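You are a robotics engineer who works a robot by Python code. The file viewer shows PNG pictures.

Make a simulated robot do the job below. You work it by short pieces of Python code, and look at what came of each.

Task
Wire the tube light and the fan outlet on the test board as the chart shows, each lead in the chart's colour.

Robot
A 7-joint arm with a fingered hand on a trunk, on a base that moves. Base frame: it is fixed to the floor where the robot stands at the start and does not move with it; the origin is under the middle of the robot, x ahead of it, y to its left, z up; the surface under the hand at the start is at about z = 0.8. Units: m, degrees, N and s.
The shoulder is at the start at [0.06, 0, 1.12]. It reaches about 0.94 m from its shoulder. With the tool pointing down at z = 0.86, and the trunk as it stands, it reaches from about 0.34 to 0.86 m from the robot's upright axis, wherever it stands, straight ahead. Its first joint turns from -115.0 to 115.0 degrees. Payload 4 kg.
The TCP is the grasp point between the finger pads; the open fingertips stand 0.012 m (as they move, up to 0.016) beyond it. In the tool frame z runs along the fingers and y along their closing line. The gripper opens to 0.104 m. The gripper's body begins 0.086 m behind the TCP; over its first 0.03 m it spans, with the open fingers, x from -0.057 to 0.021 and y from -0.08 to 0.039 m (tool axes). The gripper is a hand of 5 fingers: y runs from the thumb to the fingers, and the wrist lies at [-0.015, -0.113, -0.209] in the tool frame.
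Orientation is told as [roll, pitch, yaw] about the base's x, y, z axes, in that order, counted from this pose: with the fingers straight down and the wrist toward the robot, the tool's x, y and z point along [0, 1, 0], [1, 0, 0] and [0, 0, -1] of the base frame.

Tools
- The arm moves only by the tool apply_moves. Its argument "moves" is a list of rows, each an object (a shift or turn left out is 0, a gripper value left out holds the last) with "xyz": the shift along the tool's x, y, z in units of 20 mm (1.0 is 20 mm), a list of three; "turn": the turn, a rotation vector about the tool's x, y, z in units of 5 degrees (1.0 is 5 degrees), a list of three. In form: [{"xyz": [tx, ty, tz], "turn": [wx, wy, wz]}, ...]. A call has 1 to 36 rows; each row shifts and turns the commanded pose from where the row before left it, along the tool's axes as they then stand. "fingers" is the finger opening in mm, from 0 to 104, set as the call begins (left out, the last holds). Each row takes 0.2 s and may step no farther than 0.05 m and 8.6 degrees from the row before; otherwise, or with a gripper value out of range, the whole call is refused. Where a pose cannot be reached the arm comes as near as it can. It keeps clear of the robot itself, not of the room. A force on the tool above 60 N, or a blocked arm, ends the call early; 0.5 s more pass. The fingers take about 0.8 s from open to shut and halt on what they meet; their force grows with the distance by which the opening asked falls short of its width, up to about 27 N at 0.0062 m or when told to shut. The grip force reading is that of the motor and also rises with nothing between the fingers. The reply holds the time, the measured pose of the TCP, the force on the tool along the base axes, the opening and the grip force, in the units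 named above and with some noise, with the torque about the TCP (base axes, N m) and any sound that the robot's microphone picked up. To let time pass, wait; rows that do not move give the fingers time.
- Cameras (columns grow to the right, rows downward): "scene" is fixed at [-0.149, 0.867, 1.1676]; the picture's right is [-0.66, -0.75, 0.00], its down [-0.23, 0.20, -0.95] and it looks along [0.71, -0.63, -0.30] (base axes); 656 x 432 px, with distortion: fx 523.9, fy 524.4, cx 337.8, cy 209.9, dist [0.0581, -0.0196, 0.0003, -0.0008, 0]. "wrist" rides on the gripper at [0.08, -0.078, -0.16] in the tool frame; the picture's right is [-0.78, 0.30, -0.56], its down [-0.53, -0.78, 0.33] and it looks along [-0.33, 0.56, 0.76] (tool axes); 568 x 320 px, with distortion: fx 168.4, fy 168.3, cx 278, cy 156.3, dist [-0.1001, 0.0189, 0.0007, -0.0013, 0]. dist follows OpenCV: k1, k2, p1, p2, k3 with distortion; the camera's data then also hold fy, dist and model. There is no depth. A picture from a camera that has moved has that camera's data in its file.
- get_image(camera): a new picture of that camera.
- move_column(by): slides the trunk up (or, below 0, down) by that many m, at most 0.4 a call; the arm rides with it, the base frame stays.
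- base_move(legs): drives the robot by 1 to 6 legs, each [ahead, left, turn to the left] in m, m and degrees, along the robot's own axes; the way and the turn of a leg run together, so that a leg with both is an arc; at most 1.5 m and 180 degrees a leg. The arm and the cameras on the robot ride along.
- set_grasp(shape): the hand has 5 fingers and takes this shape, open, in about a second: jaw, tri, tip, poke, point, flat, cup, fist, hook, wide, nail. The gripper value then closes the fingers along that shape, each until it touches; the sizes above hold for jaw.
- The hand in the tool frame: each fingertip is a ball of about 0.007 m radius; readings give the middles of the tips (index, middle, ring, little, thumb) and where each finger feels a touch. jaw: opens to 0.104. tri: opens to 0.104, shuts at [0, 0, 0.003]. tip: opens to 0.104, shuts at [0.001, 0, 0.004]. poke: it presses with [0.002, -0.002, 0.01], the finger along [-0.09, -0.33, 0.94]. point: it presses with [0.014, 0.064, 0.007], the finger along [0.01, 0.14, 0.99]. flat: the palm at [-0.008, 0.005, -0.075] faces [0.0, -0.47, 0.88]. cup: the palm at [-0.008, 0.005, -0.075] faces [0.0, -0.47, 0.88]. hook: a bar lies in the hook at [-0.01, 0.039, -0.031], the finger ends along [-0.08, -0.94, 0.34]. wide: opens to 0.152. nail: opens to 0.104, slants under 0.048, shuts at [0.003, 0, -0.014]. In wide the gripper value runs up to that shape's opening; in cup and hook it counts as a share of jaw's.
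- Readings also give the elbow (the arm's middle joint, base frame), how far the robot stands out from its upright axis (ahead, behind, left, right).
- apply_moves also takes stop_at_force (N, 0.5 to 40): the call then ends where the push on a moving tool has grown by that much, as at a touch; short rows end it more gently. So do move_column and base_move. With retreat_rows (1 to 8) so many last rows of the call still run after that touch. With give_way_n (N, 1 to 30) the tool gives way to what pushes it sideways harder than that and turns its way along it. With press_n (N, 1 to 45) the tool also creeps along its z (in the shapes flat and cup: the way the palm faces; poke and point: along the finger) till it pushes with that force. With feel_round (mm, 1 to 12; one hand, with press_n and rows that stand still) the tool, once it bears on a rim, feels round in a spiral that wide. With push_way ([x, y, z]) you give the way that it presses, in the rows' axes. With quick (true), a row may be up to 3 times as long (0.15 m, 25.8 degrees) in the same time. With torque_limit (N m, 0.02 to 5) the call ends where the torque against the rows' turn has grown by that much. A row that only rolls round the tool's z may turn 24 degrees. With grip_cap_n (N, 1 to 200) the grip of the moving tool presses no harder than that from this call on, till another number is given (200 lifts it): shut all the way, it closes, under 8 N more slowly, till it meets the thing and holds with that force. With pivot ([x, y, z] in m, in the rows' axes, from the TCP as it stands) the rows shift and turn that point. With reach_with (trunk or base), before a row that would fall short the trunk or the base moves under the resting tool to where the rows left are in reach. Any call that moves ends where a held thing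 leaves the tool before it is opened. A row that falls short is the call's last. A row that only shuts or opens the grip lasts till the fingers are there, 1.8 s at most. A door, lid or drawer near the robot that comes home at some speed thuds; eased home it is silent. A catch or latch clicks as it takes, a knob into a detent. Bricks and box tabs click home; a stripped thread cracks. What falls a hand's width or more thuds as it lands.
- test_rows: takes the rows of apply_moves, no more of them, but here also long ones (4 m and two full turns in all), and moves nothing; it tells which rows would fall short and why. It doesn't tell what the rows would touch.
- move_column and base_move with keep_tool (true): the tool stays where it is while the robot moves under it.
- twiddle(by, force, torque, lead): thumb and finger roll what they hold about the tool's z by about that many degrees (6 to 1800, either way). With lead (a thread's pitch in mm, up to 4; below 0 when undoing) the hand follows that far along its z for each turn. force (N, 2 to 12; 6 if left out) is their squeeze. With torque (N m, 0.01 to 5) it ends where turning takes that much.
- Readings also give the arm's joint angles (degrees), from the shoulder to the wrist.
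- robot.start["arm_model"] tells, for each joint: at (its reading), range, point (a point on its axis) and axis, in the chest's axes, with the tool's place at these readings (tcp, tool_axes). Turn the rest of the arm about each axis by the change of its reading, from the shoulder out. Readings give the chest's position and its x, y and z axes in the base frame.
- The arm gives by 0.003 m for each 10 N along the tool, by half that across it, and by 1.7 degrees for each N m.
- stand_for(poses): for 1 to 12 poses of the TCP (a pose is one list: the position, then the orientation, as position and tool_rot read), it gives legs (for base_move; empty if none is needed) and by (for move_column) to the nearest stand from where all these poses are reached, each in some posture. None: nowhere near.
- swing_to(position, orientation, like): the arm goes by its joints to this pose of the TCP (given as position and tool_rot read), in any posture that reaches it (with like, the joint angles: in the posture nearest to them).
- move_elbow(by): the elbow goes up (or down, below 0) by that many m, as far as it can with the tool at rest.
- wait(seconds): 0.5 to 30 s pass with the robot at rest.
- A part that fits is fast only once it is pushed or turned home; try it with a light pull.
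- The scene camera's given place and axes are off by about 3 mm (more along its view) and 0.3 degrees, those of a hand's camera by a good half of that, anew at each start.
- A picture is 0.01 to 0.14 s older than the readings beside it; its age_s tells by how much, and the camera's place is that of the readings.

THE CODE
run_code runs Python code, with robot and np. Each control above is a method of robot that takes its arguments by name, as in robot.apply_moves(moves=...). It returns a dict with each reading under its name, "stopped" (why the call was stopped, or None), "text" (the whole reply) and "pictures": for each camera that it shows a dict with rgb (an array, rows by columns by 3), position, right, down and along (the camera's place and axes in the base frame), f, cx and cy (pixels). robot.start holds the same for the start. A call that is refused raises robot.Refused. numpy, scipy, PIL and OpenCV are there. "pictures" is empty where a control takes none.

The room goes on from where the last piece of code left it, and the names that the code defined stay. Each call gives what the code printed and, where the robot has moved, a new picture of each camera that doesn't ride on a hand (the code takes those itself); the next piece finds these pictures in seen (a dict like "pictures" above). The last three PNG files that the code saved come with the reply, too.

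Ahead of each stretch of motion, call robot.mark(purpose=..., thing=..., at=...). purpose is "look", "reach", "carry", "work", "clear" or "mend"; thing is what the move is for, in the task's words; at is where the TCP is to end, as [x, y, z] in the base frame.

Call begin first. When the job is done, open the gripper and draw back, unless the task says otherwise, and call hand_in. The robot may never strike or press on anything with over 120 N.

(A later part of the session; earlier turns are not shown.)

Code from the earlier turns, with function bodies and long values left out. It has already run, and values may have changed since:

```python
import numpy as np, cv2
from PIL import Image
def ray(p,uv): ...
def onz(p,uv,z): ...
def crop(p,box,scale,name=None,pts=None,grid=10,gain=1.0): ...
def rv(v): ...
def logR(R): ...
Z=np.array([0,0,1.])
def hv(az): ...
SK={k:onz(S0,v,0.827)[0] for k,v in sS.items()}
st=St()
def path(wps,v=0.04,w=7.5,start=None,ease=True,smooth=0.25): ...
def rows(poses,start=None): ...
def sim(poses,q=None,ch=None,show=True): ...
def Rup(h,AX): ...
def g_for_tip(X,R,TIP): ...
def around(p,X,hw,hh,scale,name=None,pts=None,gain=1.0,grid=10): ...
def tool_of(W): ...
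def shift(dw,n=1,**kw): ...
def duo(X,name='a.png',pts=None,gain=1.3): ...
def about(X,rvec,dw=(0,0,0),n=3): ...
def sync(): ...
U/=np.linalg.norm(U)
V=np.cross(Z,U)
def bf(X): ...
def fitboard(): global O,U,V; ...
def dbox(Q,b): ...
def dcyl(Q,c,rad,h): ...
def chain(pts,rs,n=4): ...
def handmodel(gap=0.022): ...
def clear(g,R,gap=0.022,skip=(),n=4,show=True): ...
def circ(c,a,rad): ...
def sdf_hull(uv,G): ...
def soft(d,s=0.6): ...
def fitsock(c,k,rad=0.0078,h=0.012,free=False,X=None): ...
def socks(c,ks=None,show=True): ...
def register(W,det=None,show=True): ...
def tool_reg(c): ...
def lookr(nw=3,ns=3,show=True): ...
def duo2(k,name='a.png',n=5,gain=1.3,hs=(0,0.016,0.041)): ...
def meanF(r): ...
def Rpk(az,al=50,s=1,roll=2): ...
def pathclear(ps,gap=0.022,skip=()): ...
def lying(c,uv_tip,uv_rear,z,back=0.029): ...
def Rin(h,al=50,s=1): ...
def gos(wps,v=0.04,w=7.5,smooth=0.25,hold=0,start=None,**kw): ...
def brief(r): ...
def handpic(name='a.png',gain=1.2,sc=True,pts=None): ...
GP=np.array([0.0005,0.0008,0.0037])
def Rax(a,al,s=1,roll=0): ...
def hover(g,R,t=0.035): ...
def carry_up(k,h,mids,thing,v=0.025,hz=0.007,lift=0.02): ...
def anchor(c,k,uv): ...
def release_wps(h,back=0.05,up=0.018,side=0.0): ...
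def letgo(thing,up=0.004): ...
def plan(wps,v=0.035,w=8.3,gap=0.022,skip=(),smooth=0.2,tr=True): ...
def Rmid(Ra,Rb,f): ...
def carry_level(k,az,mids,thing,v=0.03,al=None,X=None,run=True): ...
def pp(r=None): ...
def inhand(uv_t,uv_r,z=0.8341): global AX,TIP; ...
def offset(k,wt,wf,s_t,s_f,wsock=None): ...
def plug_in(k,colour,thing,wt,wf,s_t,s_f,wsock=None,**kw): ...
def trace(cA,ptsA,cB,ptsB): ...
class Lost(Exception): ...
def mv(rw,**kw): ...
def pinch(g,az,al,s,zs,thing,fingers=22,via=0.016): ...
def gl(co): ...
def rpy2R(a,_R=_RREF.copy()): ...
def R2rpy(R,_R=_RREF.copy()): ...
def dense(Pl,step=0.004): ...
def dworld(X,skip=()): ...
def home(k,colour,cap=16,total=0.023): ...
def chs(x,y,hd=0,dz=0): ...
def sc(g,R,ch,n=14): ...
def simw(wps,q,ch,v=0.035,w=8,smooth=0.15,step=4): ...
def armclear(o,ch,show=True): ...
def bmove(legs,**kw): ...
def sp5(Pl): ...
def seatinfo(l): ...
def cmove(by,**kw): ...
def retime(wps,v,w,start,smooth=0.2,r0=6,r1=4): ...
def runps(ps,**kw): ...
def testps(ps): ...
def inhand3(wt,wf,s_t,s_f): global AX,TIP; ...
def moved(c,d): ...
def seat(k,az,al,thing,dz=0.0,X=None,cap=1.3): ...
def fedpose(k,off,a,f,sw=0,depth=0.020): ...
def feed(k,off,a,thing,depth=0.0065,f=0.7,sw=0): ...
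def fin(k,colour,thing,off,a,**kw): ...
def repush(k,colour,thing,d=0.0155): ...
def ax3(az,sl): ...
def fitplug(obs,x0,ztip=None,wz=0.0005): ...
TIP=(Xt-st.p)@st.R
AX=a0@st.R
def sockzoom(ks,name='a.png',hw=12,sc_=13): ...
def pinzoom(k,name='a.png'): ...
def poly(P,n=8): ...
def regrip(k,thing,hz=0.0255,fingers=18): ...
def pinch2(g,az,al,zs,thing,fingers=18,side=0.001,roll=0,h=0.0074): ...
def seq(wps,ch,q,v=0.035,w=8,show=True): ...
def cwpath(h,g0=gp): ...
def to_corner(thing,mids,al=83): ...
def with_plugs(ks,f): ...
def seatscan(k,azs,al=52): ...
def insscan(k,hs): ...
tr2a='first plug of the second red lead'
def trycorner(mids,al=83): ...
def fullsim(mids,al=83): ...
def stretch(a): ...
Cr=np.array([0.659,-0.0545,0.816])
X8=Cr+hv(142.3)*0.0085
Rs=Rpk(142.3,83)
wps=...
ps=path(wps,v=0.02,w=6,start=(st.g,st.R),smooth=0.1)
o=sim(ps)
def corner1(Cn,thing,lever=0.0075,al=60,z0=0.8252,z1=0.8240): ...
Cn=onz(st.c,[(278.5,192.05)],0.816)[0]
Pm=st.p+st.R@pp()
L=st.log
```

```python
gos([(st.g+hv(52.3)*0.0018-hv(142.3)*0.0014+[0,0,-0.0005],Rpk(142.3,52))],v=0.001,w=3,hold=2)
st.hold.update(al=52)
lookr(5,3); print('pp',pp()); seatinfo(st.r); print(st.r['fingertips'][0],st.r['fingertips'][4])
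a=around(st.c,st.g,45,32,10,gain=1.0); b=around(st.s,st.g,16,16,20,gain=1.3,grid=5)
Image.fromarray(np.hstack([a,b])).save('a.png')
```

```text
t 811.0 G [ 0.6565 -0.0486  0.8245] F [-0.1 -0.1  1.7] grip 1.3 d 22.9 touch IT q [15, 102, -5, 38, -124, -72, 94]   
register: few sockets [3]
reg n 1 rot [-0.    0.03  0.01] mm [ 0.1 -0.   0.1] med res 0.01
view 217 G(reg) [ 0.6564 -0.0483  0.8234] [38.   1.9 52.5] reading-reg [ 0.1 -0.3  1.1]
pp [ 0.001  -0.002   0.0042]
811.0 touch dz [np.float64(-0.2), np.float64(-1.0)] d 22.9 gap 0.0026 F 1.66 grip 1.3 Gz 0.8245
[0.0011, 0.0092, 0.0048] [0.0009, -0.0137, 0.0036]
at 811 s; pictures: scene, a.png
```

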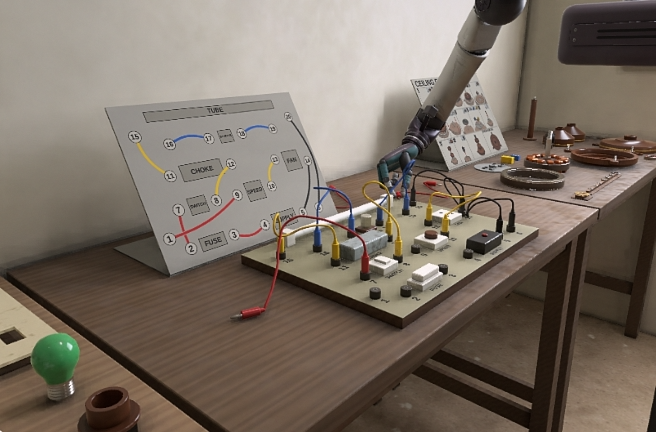

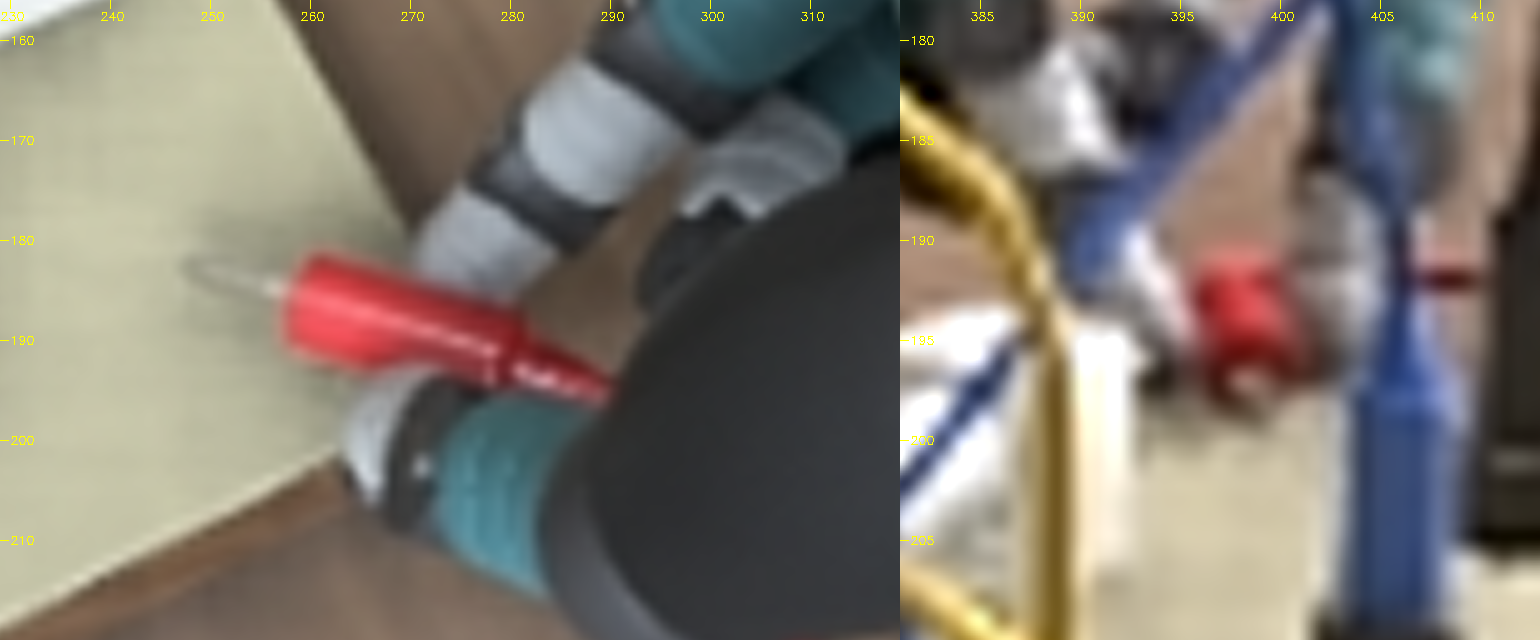

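```python
mv([{'xyz':[0,0,0]}]*2,fingers=0,grip_cap_n=6); seatinfo(st.r)
lookr(5,3); Image.fromarray(around(st.c,st.g,36,20,14,gain=1.0,grid=5)).save('a.png')
insscan(1,[130,140,150,160,170,180,190,200,210])
s=seen['scene']
print('table edge',onz(st.s,[(0,275),(100,356),(195,432)],0.7993), 'front',onz(st.s,[(270,432),(400,350)],0.7993))
print('Y2',onz(st.s,[(230,317.5),(259,310)],0.806))
```

```text
t 811.5 G [ 0.6562 -0.0488  0.8244] F [ 0.1 -0.1  1.6] grip 2.8 d 22.9 touch IT q [15, 102, -5, 38, -124, -72, 94]   
811.5 touch dz [np.float64(0.2), np.float64(0.9)] d 22.9 gap 0.0026 F 1.62 grip 2.8 Gz 0.8244
register: few sockets [3]
reg n 1 rot [0.   0.02 0.01] mm [ 0.1 -0.   0.1] med res 0.01
view 218 G(reg) [ 0.656  -0.0484  0.8233] [38.   1.9 52.5] reading-reg [ 0.2 -0.4  1. ]
  ins 1 130 [(20.0, 'tips', 's2'), (24.1, 'index', 'board'), (25.6, 'thumb', 'board')]
  ins 1 140 [(19.4, 'tips', 's2'), (22.1, 'thumb', 's2'), (24.1, 'index', 'board')]
  ins 1 150 [(19.1, 'thumb', 's2'), (19.2, 'tips', 's2'), (24.1, 'index', 'board')]
  ins 1 160 [(17.0, 'thumb', 's2'), (19.6, 'tips', 's2'), (24.1, 'index', 'board')]
  ins 1 170 [(15.8, 'thumb', 's2'), (20.5, 'tips', 's2'), (24.1, 'index', 'board')]
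  ins 1 180 [(15.6, 'thumb', 's2'), (21.8, 'tips', 's2'), (24.1, 'index', 'board')]
  ins 1 190 [(16.2, 'thumb', 's2'), (21.6, 'thumb', 'fuse'), (23.5, 'tips', 's2')]
  ins 1 200 [(17.8, 'thumb', 's2'), (18.1, 'thumb', 'fuse'), (24.1, 'index', 'board')]
  ins 1 210 [(15.7, 'thumb', 'fuse'), (20.3, 'thumb', 's2'), (24.1, 'index', 'board')]
table edge [[0.8203 0.7398 0.7993]
 [0.4665 0.7022 0.7993]
 [0.2665 0.679  0.7993]] front [[0.2165 0.6243 0.7993]
 [0.2276 0.4193 0.7993]]
Y2 [[0.4314 0.5421 0.806 ]
 [0.4225 0.5005 0.806 ]]
at 812 s; pictures: scene, a.png
```

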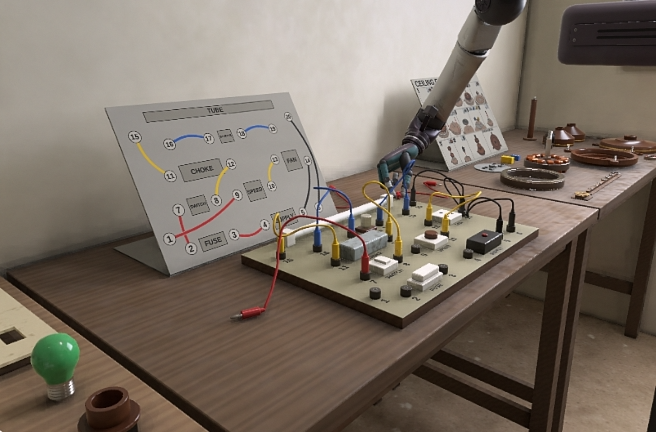

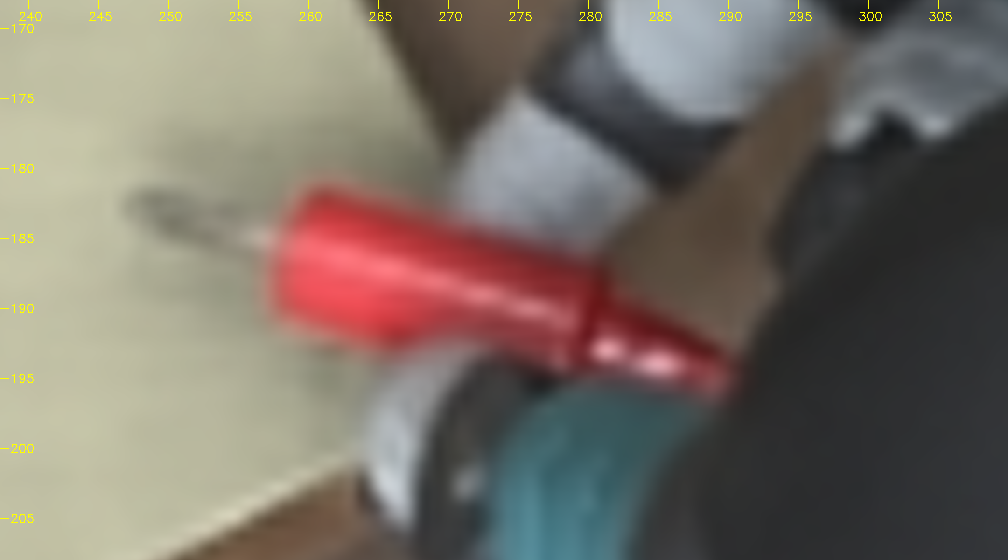

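```python
inhand((247.3,182.6),(280.2,190.7),z=0.822)
wps=[(st.g+[0,0,0.03],st.R),(np.array([0.64,-0.12,0.96]),Rpk(146,56)),(np.array([0.62,-0.18,1.09]),Rpk(152,62)),(np.array([0.615,-0.16,1.20]),Rpk(155,66)),(np.array([0.62,-0.10,1.335]),Rpk(157,68))]
ps=retime(wps,0.026,4,(st.g,st.R),r0=10,r1=6); o=sim(ps); pathclear(ps[3:],0.012); ok=testps(ps)
if ok:
    robot.mark(purpose='carry',thing=tr2a+' to socket 1',at=[0.62,-0.10,1.335])
    runps(ps); seatinfo(st.r); lookr(3,2); handpic(sc=False)
```

```text
TIP [ 0.0261 -0.0009  0.0254] AX [ 0.7878 -0.0223  0.6155] len 0.04087616862029858
sim n 30 end [   6.   36.  -22.   69. -133.  -99.   93.    0.] min [   5.   36.  -29.   37. -133.  -99.   76.    0.] max [  14.  102.   -7.   73. -116.  -73.   93.    0.]
path clearance [(34.1, 'index', 'board', 0), (43.8, 'index', 'board', 1), (55.4, 'index', 'board', 2)]
every row is in reach
t 818.1 G [ 0.6203 -0.0983  1.3343] F [-0.7 -0.3 -0.9] grip 3.4 d 22.1 touch IT q [12, 35, -12, 69, -138, -97, 96]   
818.1 touch dz [np.float64(-0.3), np.float64(-0.7)] d 22.1 gap 0.0036 F -0.9 grip 3.4 Gz 1.3343
reg n 4 rot [ 0.01 -0.   -0.  ] mm [ 0.  0. -0.] med res 0.04
view 219 G(reg) [ 0.6207 -0.0988  1.334 ] [22.1  2.  66.8] reading-reg [-0.5  0.5  0.3]
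at 820 s; pictures: scene, a.png
```

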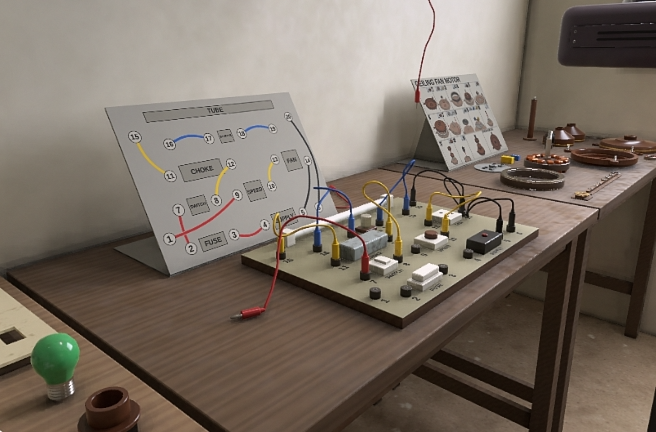

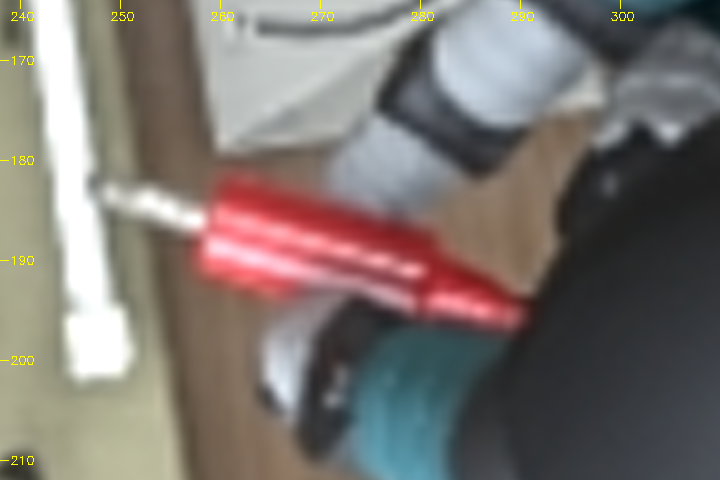

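```python
o_=np.array(st.s['position']); d_=ray(st.s,np.array([(417.,106.)]))[0]; t_=((st.g+hv(337)*0.05-o_)[:2]@d_[:2])/(d_[:2]@d_[:2]); Ph=o_+t_*d_; print('hanging tip',Ph,Ph-st.g)
Image.fromarray(crop(st.s,(390,60,450,120),10,None,gain=1.2)).save('b.png')
if Ph[2]>0.985:
    robot.mark(purpose='carry',thing=tr2a+' to socket 1',at=[0.473,0.255,1.335])
    r=bmove([[-0.148,0.348,0]]); seatinfo(r)
    lookr(3,2); handpic(sc=False)
```

```text
hanging tip [ 0.6658 -0.1191  1.026 ] [ 0.0451 -0.0203 -0.308 ]
t 822.6 G [0.4725 0.2398 1.3348] F [ 0.2 -0.3 -0.8] grip 3.1 d 22.1 touch IT q [12, 35, -12, 69, -138, -97, 96]   
[-0.0536, 0.2762, 0.2] [-0.0523, 0.2793, 1.3222] None
822.6 touch dz [np.float64(0.1), np.float64(0.4)] d 22.1 gap 0.0036 F -0.8 grip 3.1 Gz 1.3348
reg n 2 rot [ 0.04  0.04 -0.  ] mm [ 0.1 -0.1  0. ] med res 0.04
view 220 G(reg) [0.4727 0.2397 1.3345] [22.1  2.  66.5] reading-reg [-0.2  0.1  0.4]
at 824 s; pictures: scene, b.png, a.png
```

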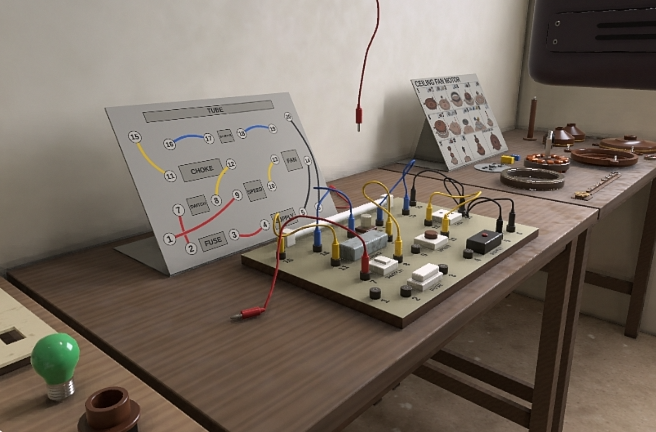

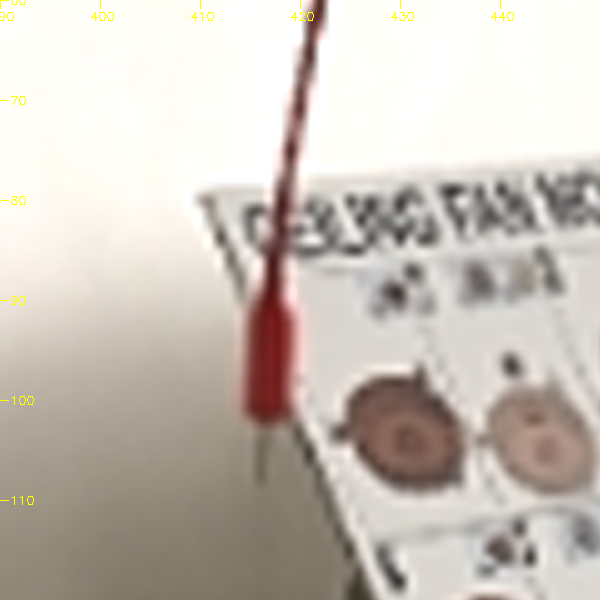

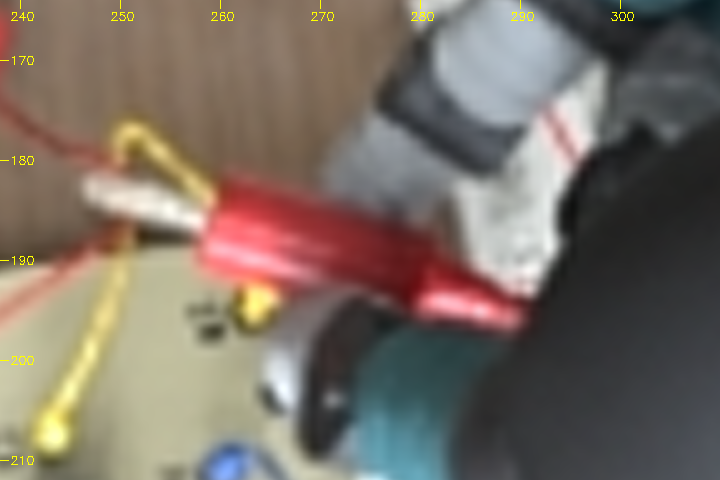

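```python
h=170; Ri=Rup(h,AX); gi=g_for_tip(SK[1]+[0,0,0.007],Ri,TIP); print(gi)
Ra=Rpk(160,70)
w1=[(np.array([0.36,0.50,1.30]),Rpk(159,69)),(np.array([0.275,0.625,1.19]),Ra),(np.array([0.27,0.632,1.125]),Ra)]
ps1=retime(w1,0.024,4,(st.g,st.R),r0=5,r1=8); o=sim(ps1); testps(ps1)
def Rsl(A,B,u): return rv(logR(B@A.T)*u)@A
w2=[(np.array([0.272,0.625,1.10]),Ra),(np.array([0.285,0.56,1.04]),Rsl(Ra,Ri,0.1)),(np.array([0.305,0.47,0.975]),Rsl(Ra,Ri,0.45)),(gi+[-0.004,0.02,0.04],Rsl(Ra,Ri,0.92)),(gi+[0,0,0.012],Ri),(gi,Ri)]
ps2=retime(w2,0.014,5,ps1[-1],smooth=0.1,r0=3,r1=5); o2=sim(ps2,q=o[-1,:7]); print(np.round(o2[:,5]),np.abs(np.diff(o2[:,:7],axis=0)).max()); pathclear(ps2,0.012,skip=('s1',))
```

```text
[0.3268 0.3642 0.8687]
sim n 30 end [-48.  33. -15. 114. -99. -42.  86.   0.] min [ -49.   18.  -25.   69. -137.  -97.   86.    0.] max [ 11.  35. -13. 114. -99. -42. 105.   0.]
every row is in reach
sim n 32 end [ -28.   98.  -14.  121.  -10. -102.  -56.    0.] min [ -48.   34.  -24.  114.  -99. -103.  -56.    0.] max [-28.  99. -14. 134.  -6. -41.  85.   0.]
[ -42.  -42.  -41.  -41.  -41.  -41.  -41.  -41.  -41.  -41.  -41.  -41.  -42.  -43.  -46.  -49.  -52.  -55.  -60.  -65.  -70.  -76.  -81.  -87.  -92.  -96.
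 -100. -102. -103. -103. -103. -102.] 7.496763489695482
path clearance [(40.6, 'tips', 's2', 31), (41.8, 'tips', 's2', 30), (45.5, 'tips', 's2', 29)]
at 824 s; pictures: scene
```

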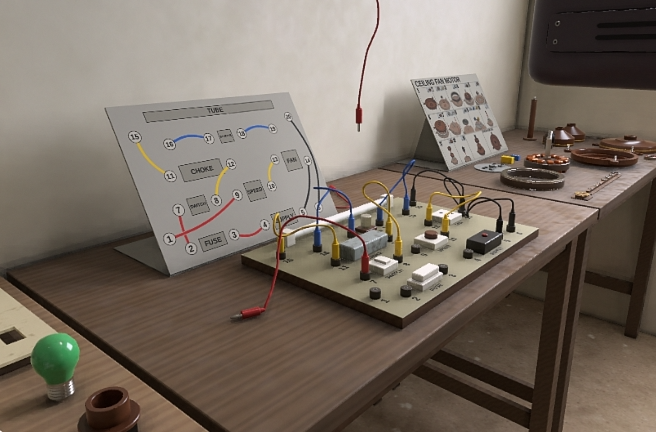

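```python
allp=ps1+ps2; t=robot.test_rows(moves=rows(allp[1::2],start=(st.g,st.R)))['text'].split('\n')[0]; print(t)
if t.startswith('every'):
    robot.mark(purpose='carry',thing=tr2a+' to socket 1',at=[float(x) for x in gi])
    runps(ps1); seatinfo(st.r)
```

```text
every row is in reach
t 831.3 G [0.2688 0.6337 1.124 ] F [-0.3 -0.8 -0.6] grip 3.3 d 22.1 touch IT q [-25, 33, 13, 114, -112, -29, 92]   
831.3 touch dz [np.float64(-0.6), np.float64(0.3)] d 22.1 gap 0.0036 F -0.6 grip 3.3 Gz 1.124
at 832 s; pictures: scene
```

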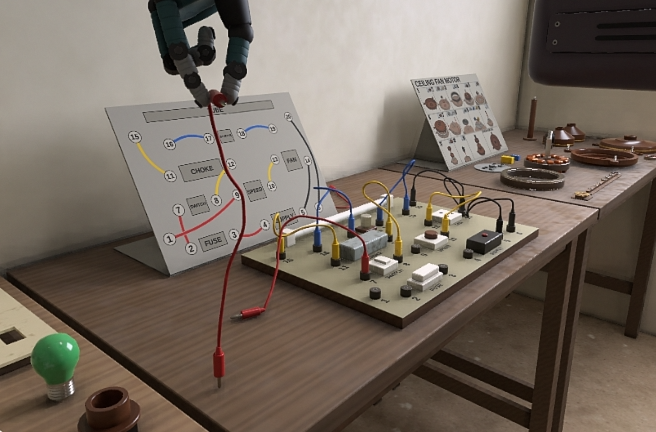

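```python
o2=sim(ps2); print(np.round(o2[:,5]),np.abs(np.diff(o2[:,:7],axis=0)).max())
if testps(ps2) and o2[:,5].max()<-14:
    runps(ps2); seatinfo(st.r); duo2(1,hs=(0,.007,.023,.048)); pinzoom(1,'b.png')
```

```text
sim n 32 end [ -8.  95.  -5. 121. -25. -96. -75.   0.] min [ -29.   33.  -11.  114. -112.  -99.  -75.    0.] max [ -8.  95.  15. 134. -16. -22.  91.   0.]
[-29. -29. -29. -28. -27. -26. -25. -24. -23. -23. -22. -24. -26. -29. -33. -37. -41. -46. -51. -57. -64. -70. -76. -83. -88. -93. -96. -98. -99. -98. -97.
 -96.] 11.242164915070965
every row is in reach
t 840.2 G [0.326  0.3642 0.8694] F [-0.5  0.4  0.6] grip 3.2 d 22.1 touch IT q [-25, 98, -12, 121, -12, -102, -59]   
840.2 touch dz [np.float64(0.1), np.float64(-0.9)] d 22.1 gap 0.0036 F 0.6 grip 3.2 Gz 0.8694
register: few sockets [2]
reg n 1 rot [-0.   -0.06  0.02] mm [-1.4 -0.  -0.2] med res 0.13
view 221 G(reg) [0.3274 0.3649 0.8663] [-52.   -1.2  79.8] reading-reg [-1.4 -0.8  3.1]
at 840 s; pictures: scene, a.png, b.png
```

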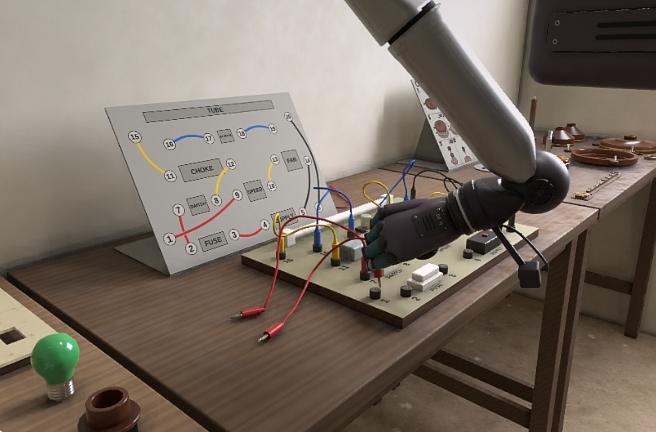

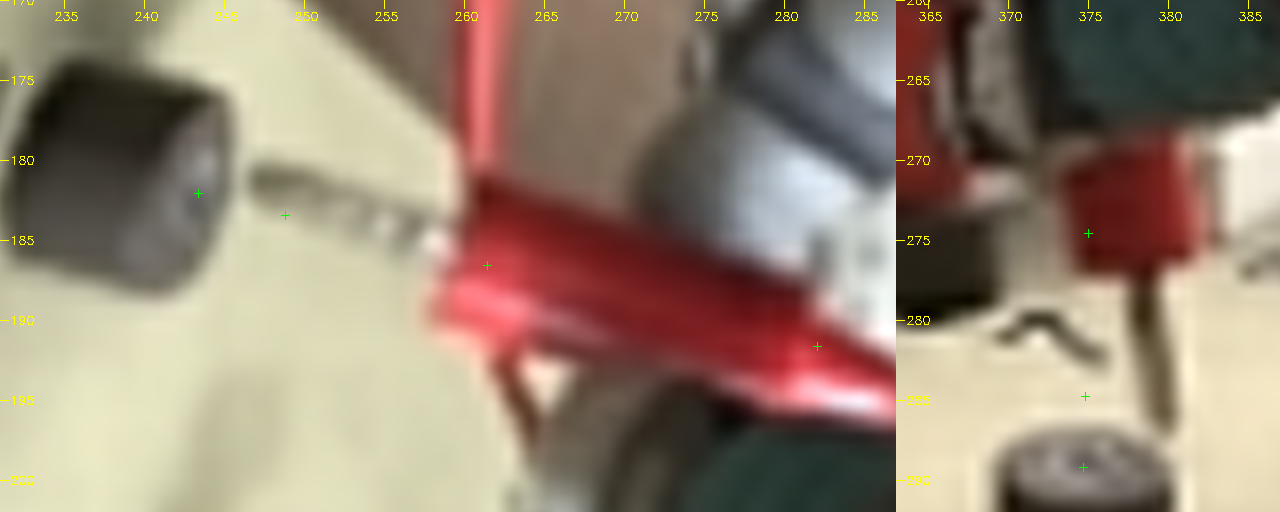

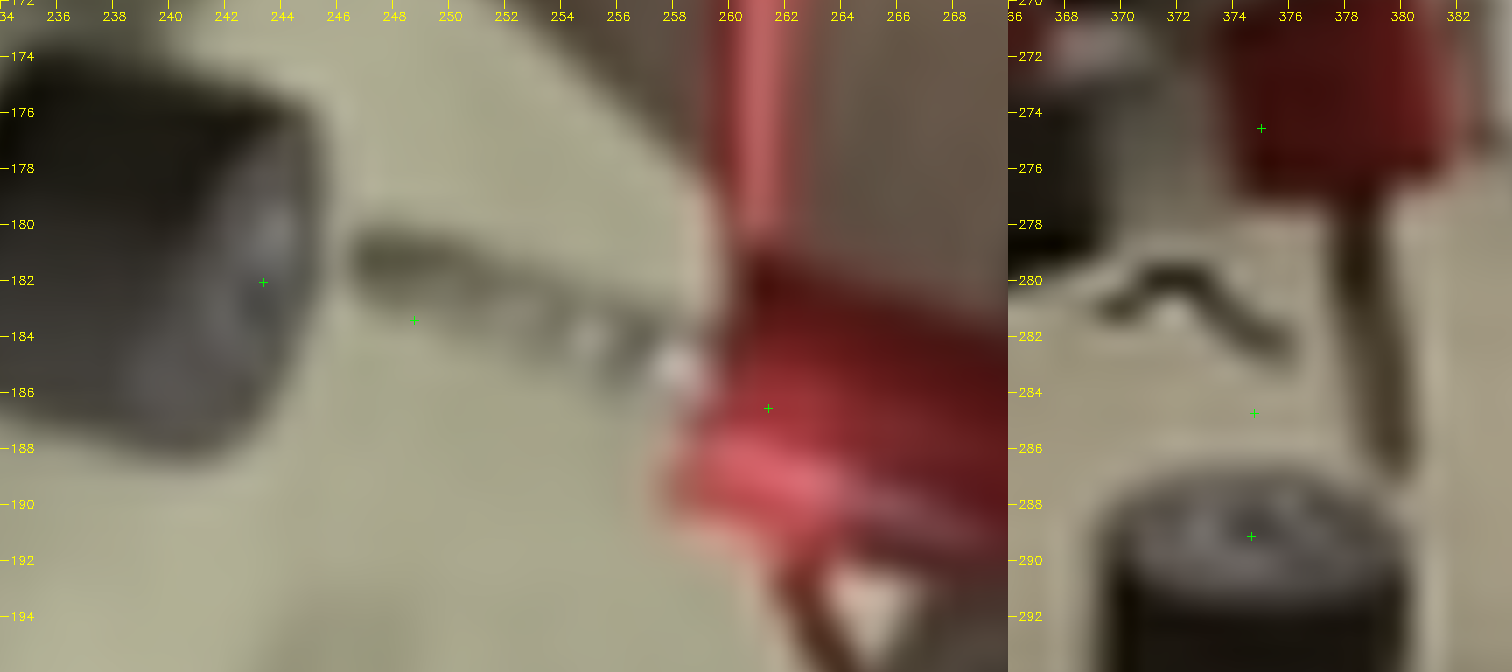

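```python
off,a=offset(1,(246.6,181.3),(259.3,185.6),(379.6,287.3),(378.0,275.6))
o=fitsock(st.c,1,rad=0.008); print(o['uv'],o['d'])
o=fitsock(st.s,1,rad=0.008); print(o['uv'],o['d'])
for f in (0.5,0.8):
    g2,R2=fedpose(1,off,a,f); print(f,g2,np.round(R2rpy(R2),1)); clear(g2,R2,0.012,skip=('s1',))
```

```text
socket residual [-0.27  0.17]
tip mm [-9.5 -0.1  6.8] [array([-0.3 , -0.19]), array([-0.03, -0.28])] lean [14.8 -2.1] len 16.2
[243.1318 182.2309] [-0.2704  0.1699]
[374.7109 289.2537] [0.0304 0.0969]
0.5 [0.3328 0.3656 0.8403] [-59.4  -1.5  80. ]
[(17.1, 'thumb', 's2'), (22.5, 'index', 'board'), (24.6, 'thumb', 'board'), (25.4, 'tips', 's2')]
0.8 [0.3303 0.366  0.8406] [-63.9  -1.7  80.1]
[(15.7, 'thumb', 's2'), (21.9, 'index', 'board'), (23.5, 'thumb', 'board'), (24.1, 'tips', 's2')]
at 840 s; pictures: none, as the robot has not moved
```

```python
a=a*np.array([0.93,0.7,1]); a/=np.linalg.norm(a)
for f in (0.5,0.7):
    g2,R2=fedpose(1,off,a,f); p_=path([(g2,R2)],v=0.01,w=4,start=(st.g,st.R)); sim(p_); testps(p_); print('pinch over socket',np.round((g2+R2@(pp()-GP)-SK[1])*1000,1))
```

```text
sim n 4 end [ -11.  103.   -4.  113.  -21. -103.  -78.    0.] min [ -23.   99.  -11.  113.  -21. -103.  -78.    0.] max [ -11.  103.   -4.  120.  -14. -102.  -62.    0.]
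every row is in reach
pinch over socket [ 4.8  0.  12.1]
sim n 4 end [  -7.  105.   -2.  112.  -24. -104.  -83.    0.] min [ -22.   99.  -10.  112.  -24. -105.  -83.    0.] max [  -7.  105.   -2.  119.  -13. -102.  -63.    0.]
every row is in reach
pinch over socket [ 3.3  0.2 12.3]
at 840 s; pictures: scene
```

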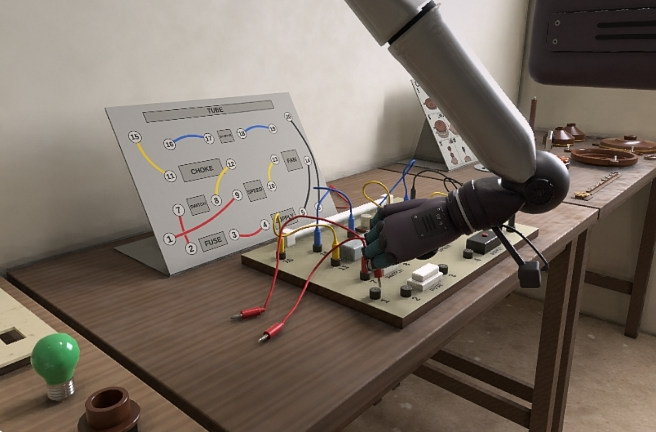

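```python
def aim(k,off,a,f,thing,top=0.0035,sw=0):
    robot.mark(purpose='work',thing=thing+' into socket %d'%k,at=[float(SK[k][0]),float(SK[k][1]),0.845])
    rvv=logR(rv(Z*np.radians(sw))@rv(np.cross(a,Z)*f)); n=max(2,int(np.ceil(np.degrees(np.linalg.norm(rvv))/3.5)))
    Xt=SK[k]+off; X1=SK[k]+[0,0,top]
    ps=[(Xt+(X1-Xt)*i/n+rv(rvv*i/n)@(st.g-Xt),rv(rvv*i/n)@st.R) for i in range(1,n+1)]
    runps(ps); duo2(k,hs=(0,top,top+.016,top+.041)); pinzoom(k,'b.png')
aim(1,off,a,0.8,tr2a)
```

```text
t 841.6 G [0.3303 0.3666 0.8685] F [-0.4  1.1 -0.1] grip 2.4 d 22.1 touch IT q [-26, 104, -10, 116, -6, -112, -66]   
register: few sockets [1]
reg n 1 rot [-0.   -0.05  0.01] mm [-0.6  0.  -0.1] med res 0.1
view 222 G(reg) [0.331  0.3672 0.8649] [-63.2  -2.1  80.1] reading-reg [-0.7 -0.5  3.6]
at 842 s; pictures: scene, a.png, b.png
```

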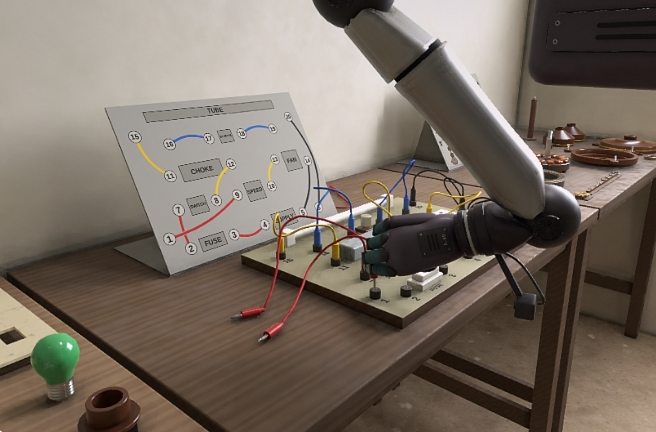

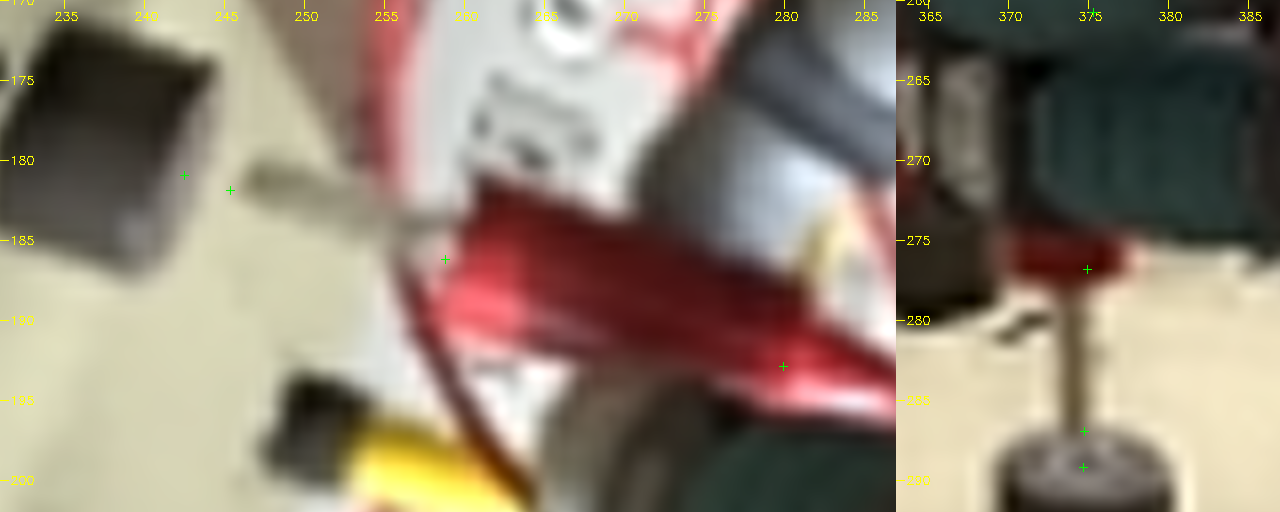

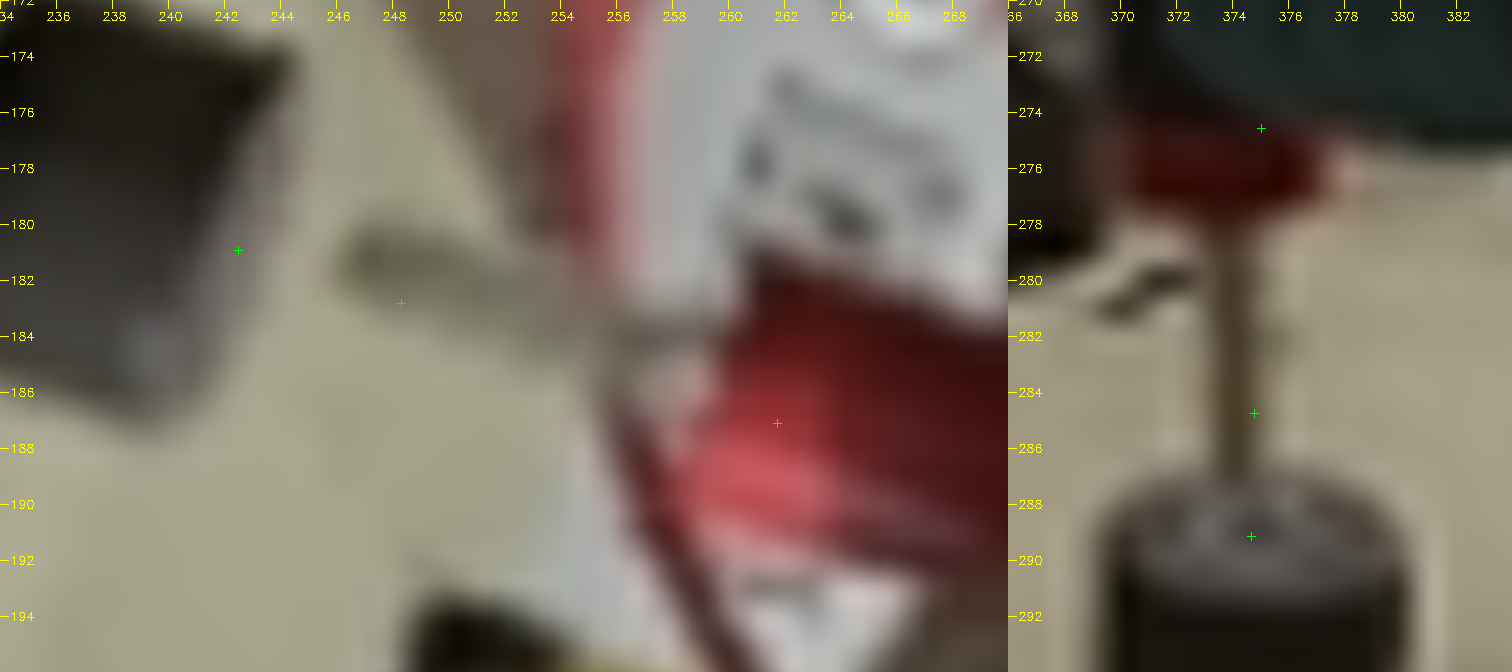

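```python
off,a=offset(1,(246.3,181.3),(259.3,185.6),(374.1,286.4),(373.9,276.2))
g2,R2=fedpose(1,off,a,0,depth=0.023); p_=path([(g2,R2)],v=0.005,w=4,start=(st.g,st.R)); sim(p_)
if testps(p_) and np.hypot(*off[:2])<0.003:
    fin(1,'red',tr2a,off,a,f=0)
```

```text
socket residual [ 0.1  -0.01]
tip mm [0.4 0.9 4.3] [array([0.15, 0.14]), array([-0.02,  0.16])] lean [ 3.3 -0. ] len 15.7
sim n 7 end [  13.  107.    5.  111.  -40.  -96. -101.    0.] min [ -17.  104.   -6.  111.  -40. -110. -101.    0.] max [ 13. 107.   5. 115. -14. -96. -75.   0.]
every row is in reach
t 843.8 G [0.33   0.3666 0.857 ] F [-0.1 -0.2  4. ] grip 6.7 d 21.0 touch IT q [-26, 106, -10, 114, -6, -111, -66]   
t 844.5 G [0.3301 0.3668 0.8569] F [0.2 0.1 4. ] grip 16.1 d 19.4 touch IT q [-26, 106, -9, 114, -6, -111, -66]   
t 846.4 G [0.3291 0.3647 0.844 ] F [-3.8 -0.2 16.3] grip 15.8 d 19.3 touch IT q [-25, 108, -9, 112, -6, -111, -66] heard: snap  
register: few sockets []
view 223 G(reg) [0.3291 0.3661 0.842 ] [-63.6  -2.3  80.1] reading-reg [ 0.  -1.3  2.1]
{19: 'blue', 18: 'blue', 13: 'yellow', 10: 'yellow', 14: 'black', 5: 'black', 6: 'black', 16: 'blue', 17: 'blue', 8: 'yellow', 12: 'yellow', 15: 'yellow', 11: 'yellow', 20: 'black', 7: 'red', 1: 'red'}
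at 846 s; pictures: scene, a.png
```

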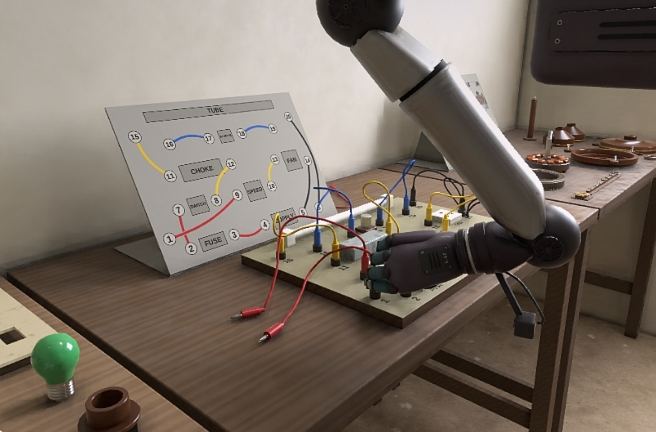

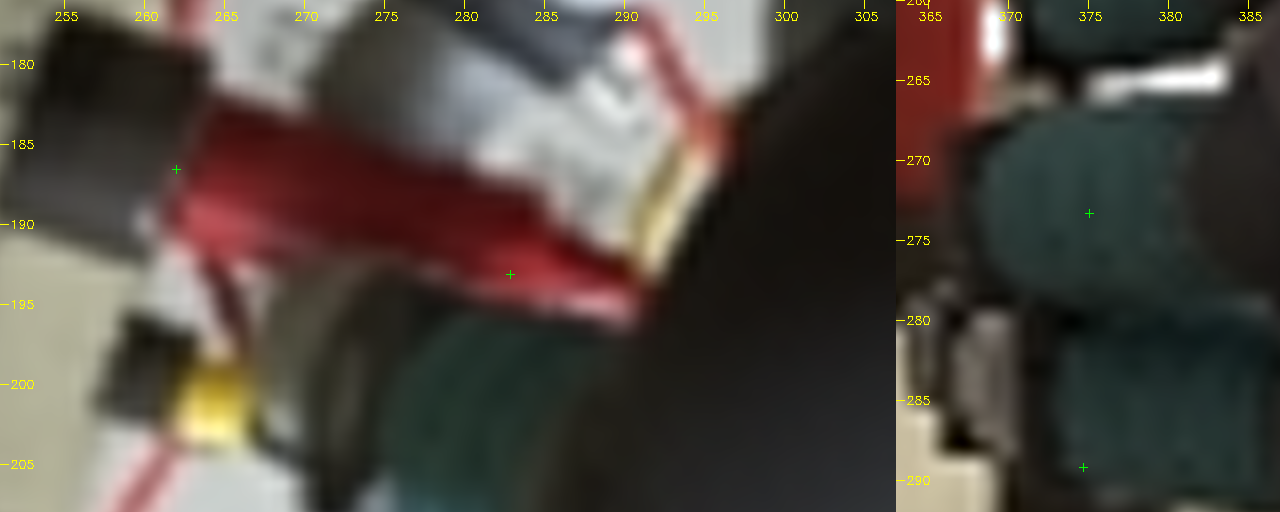

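```python
lookr(2,5)
Image.fromarray(crop(st.s,(222,290,302,355),14,None,gain=1.2,grid=5)).save('a.png')
Image.fromarray(crop(st.s,(215,190,415,360),6,None,gain=1.2,grid=10)).save('b.png')
Image.fromarray(np.clip(st.c['rgb'],0,255).astype(np.uint8)).resize((1136,640)).save('c.png')
```

```text
register: few sockets []
view 224 G(reg) [0.3291 0.3661 0.842 ] [-63.6  -2.3  80.1] reading-reg [ 0.  -1.3  2.1]
at 846 s; pictures: a.png, b.png, c.png
```

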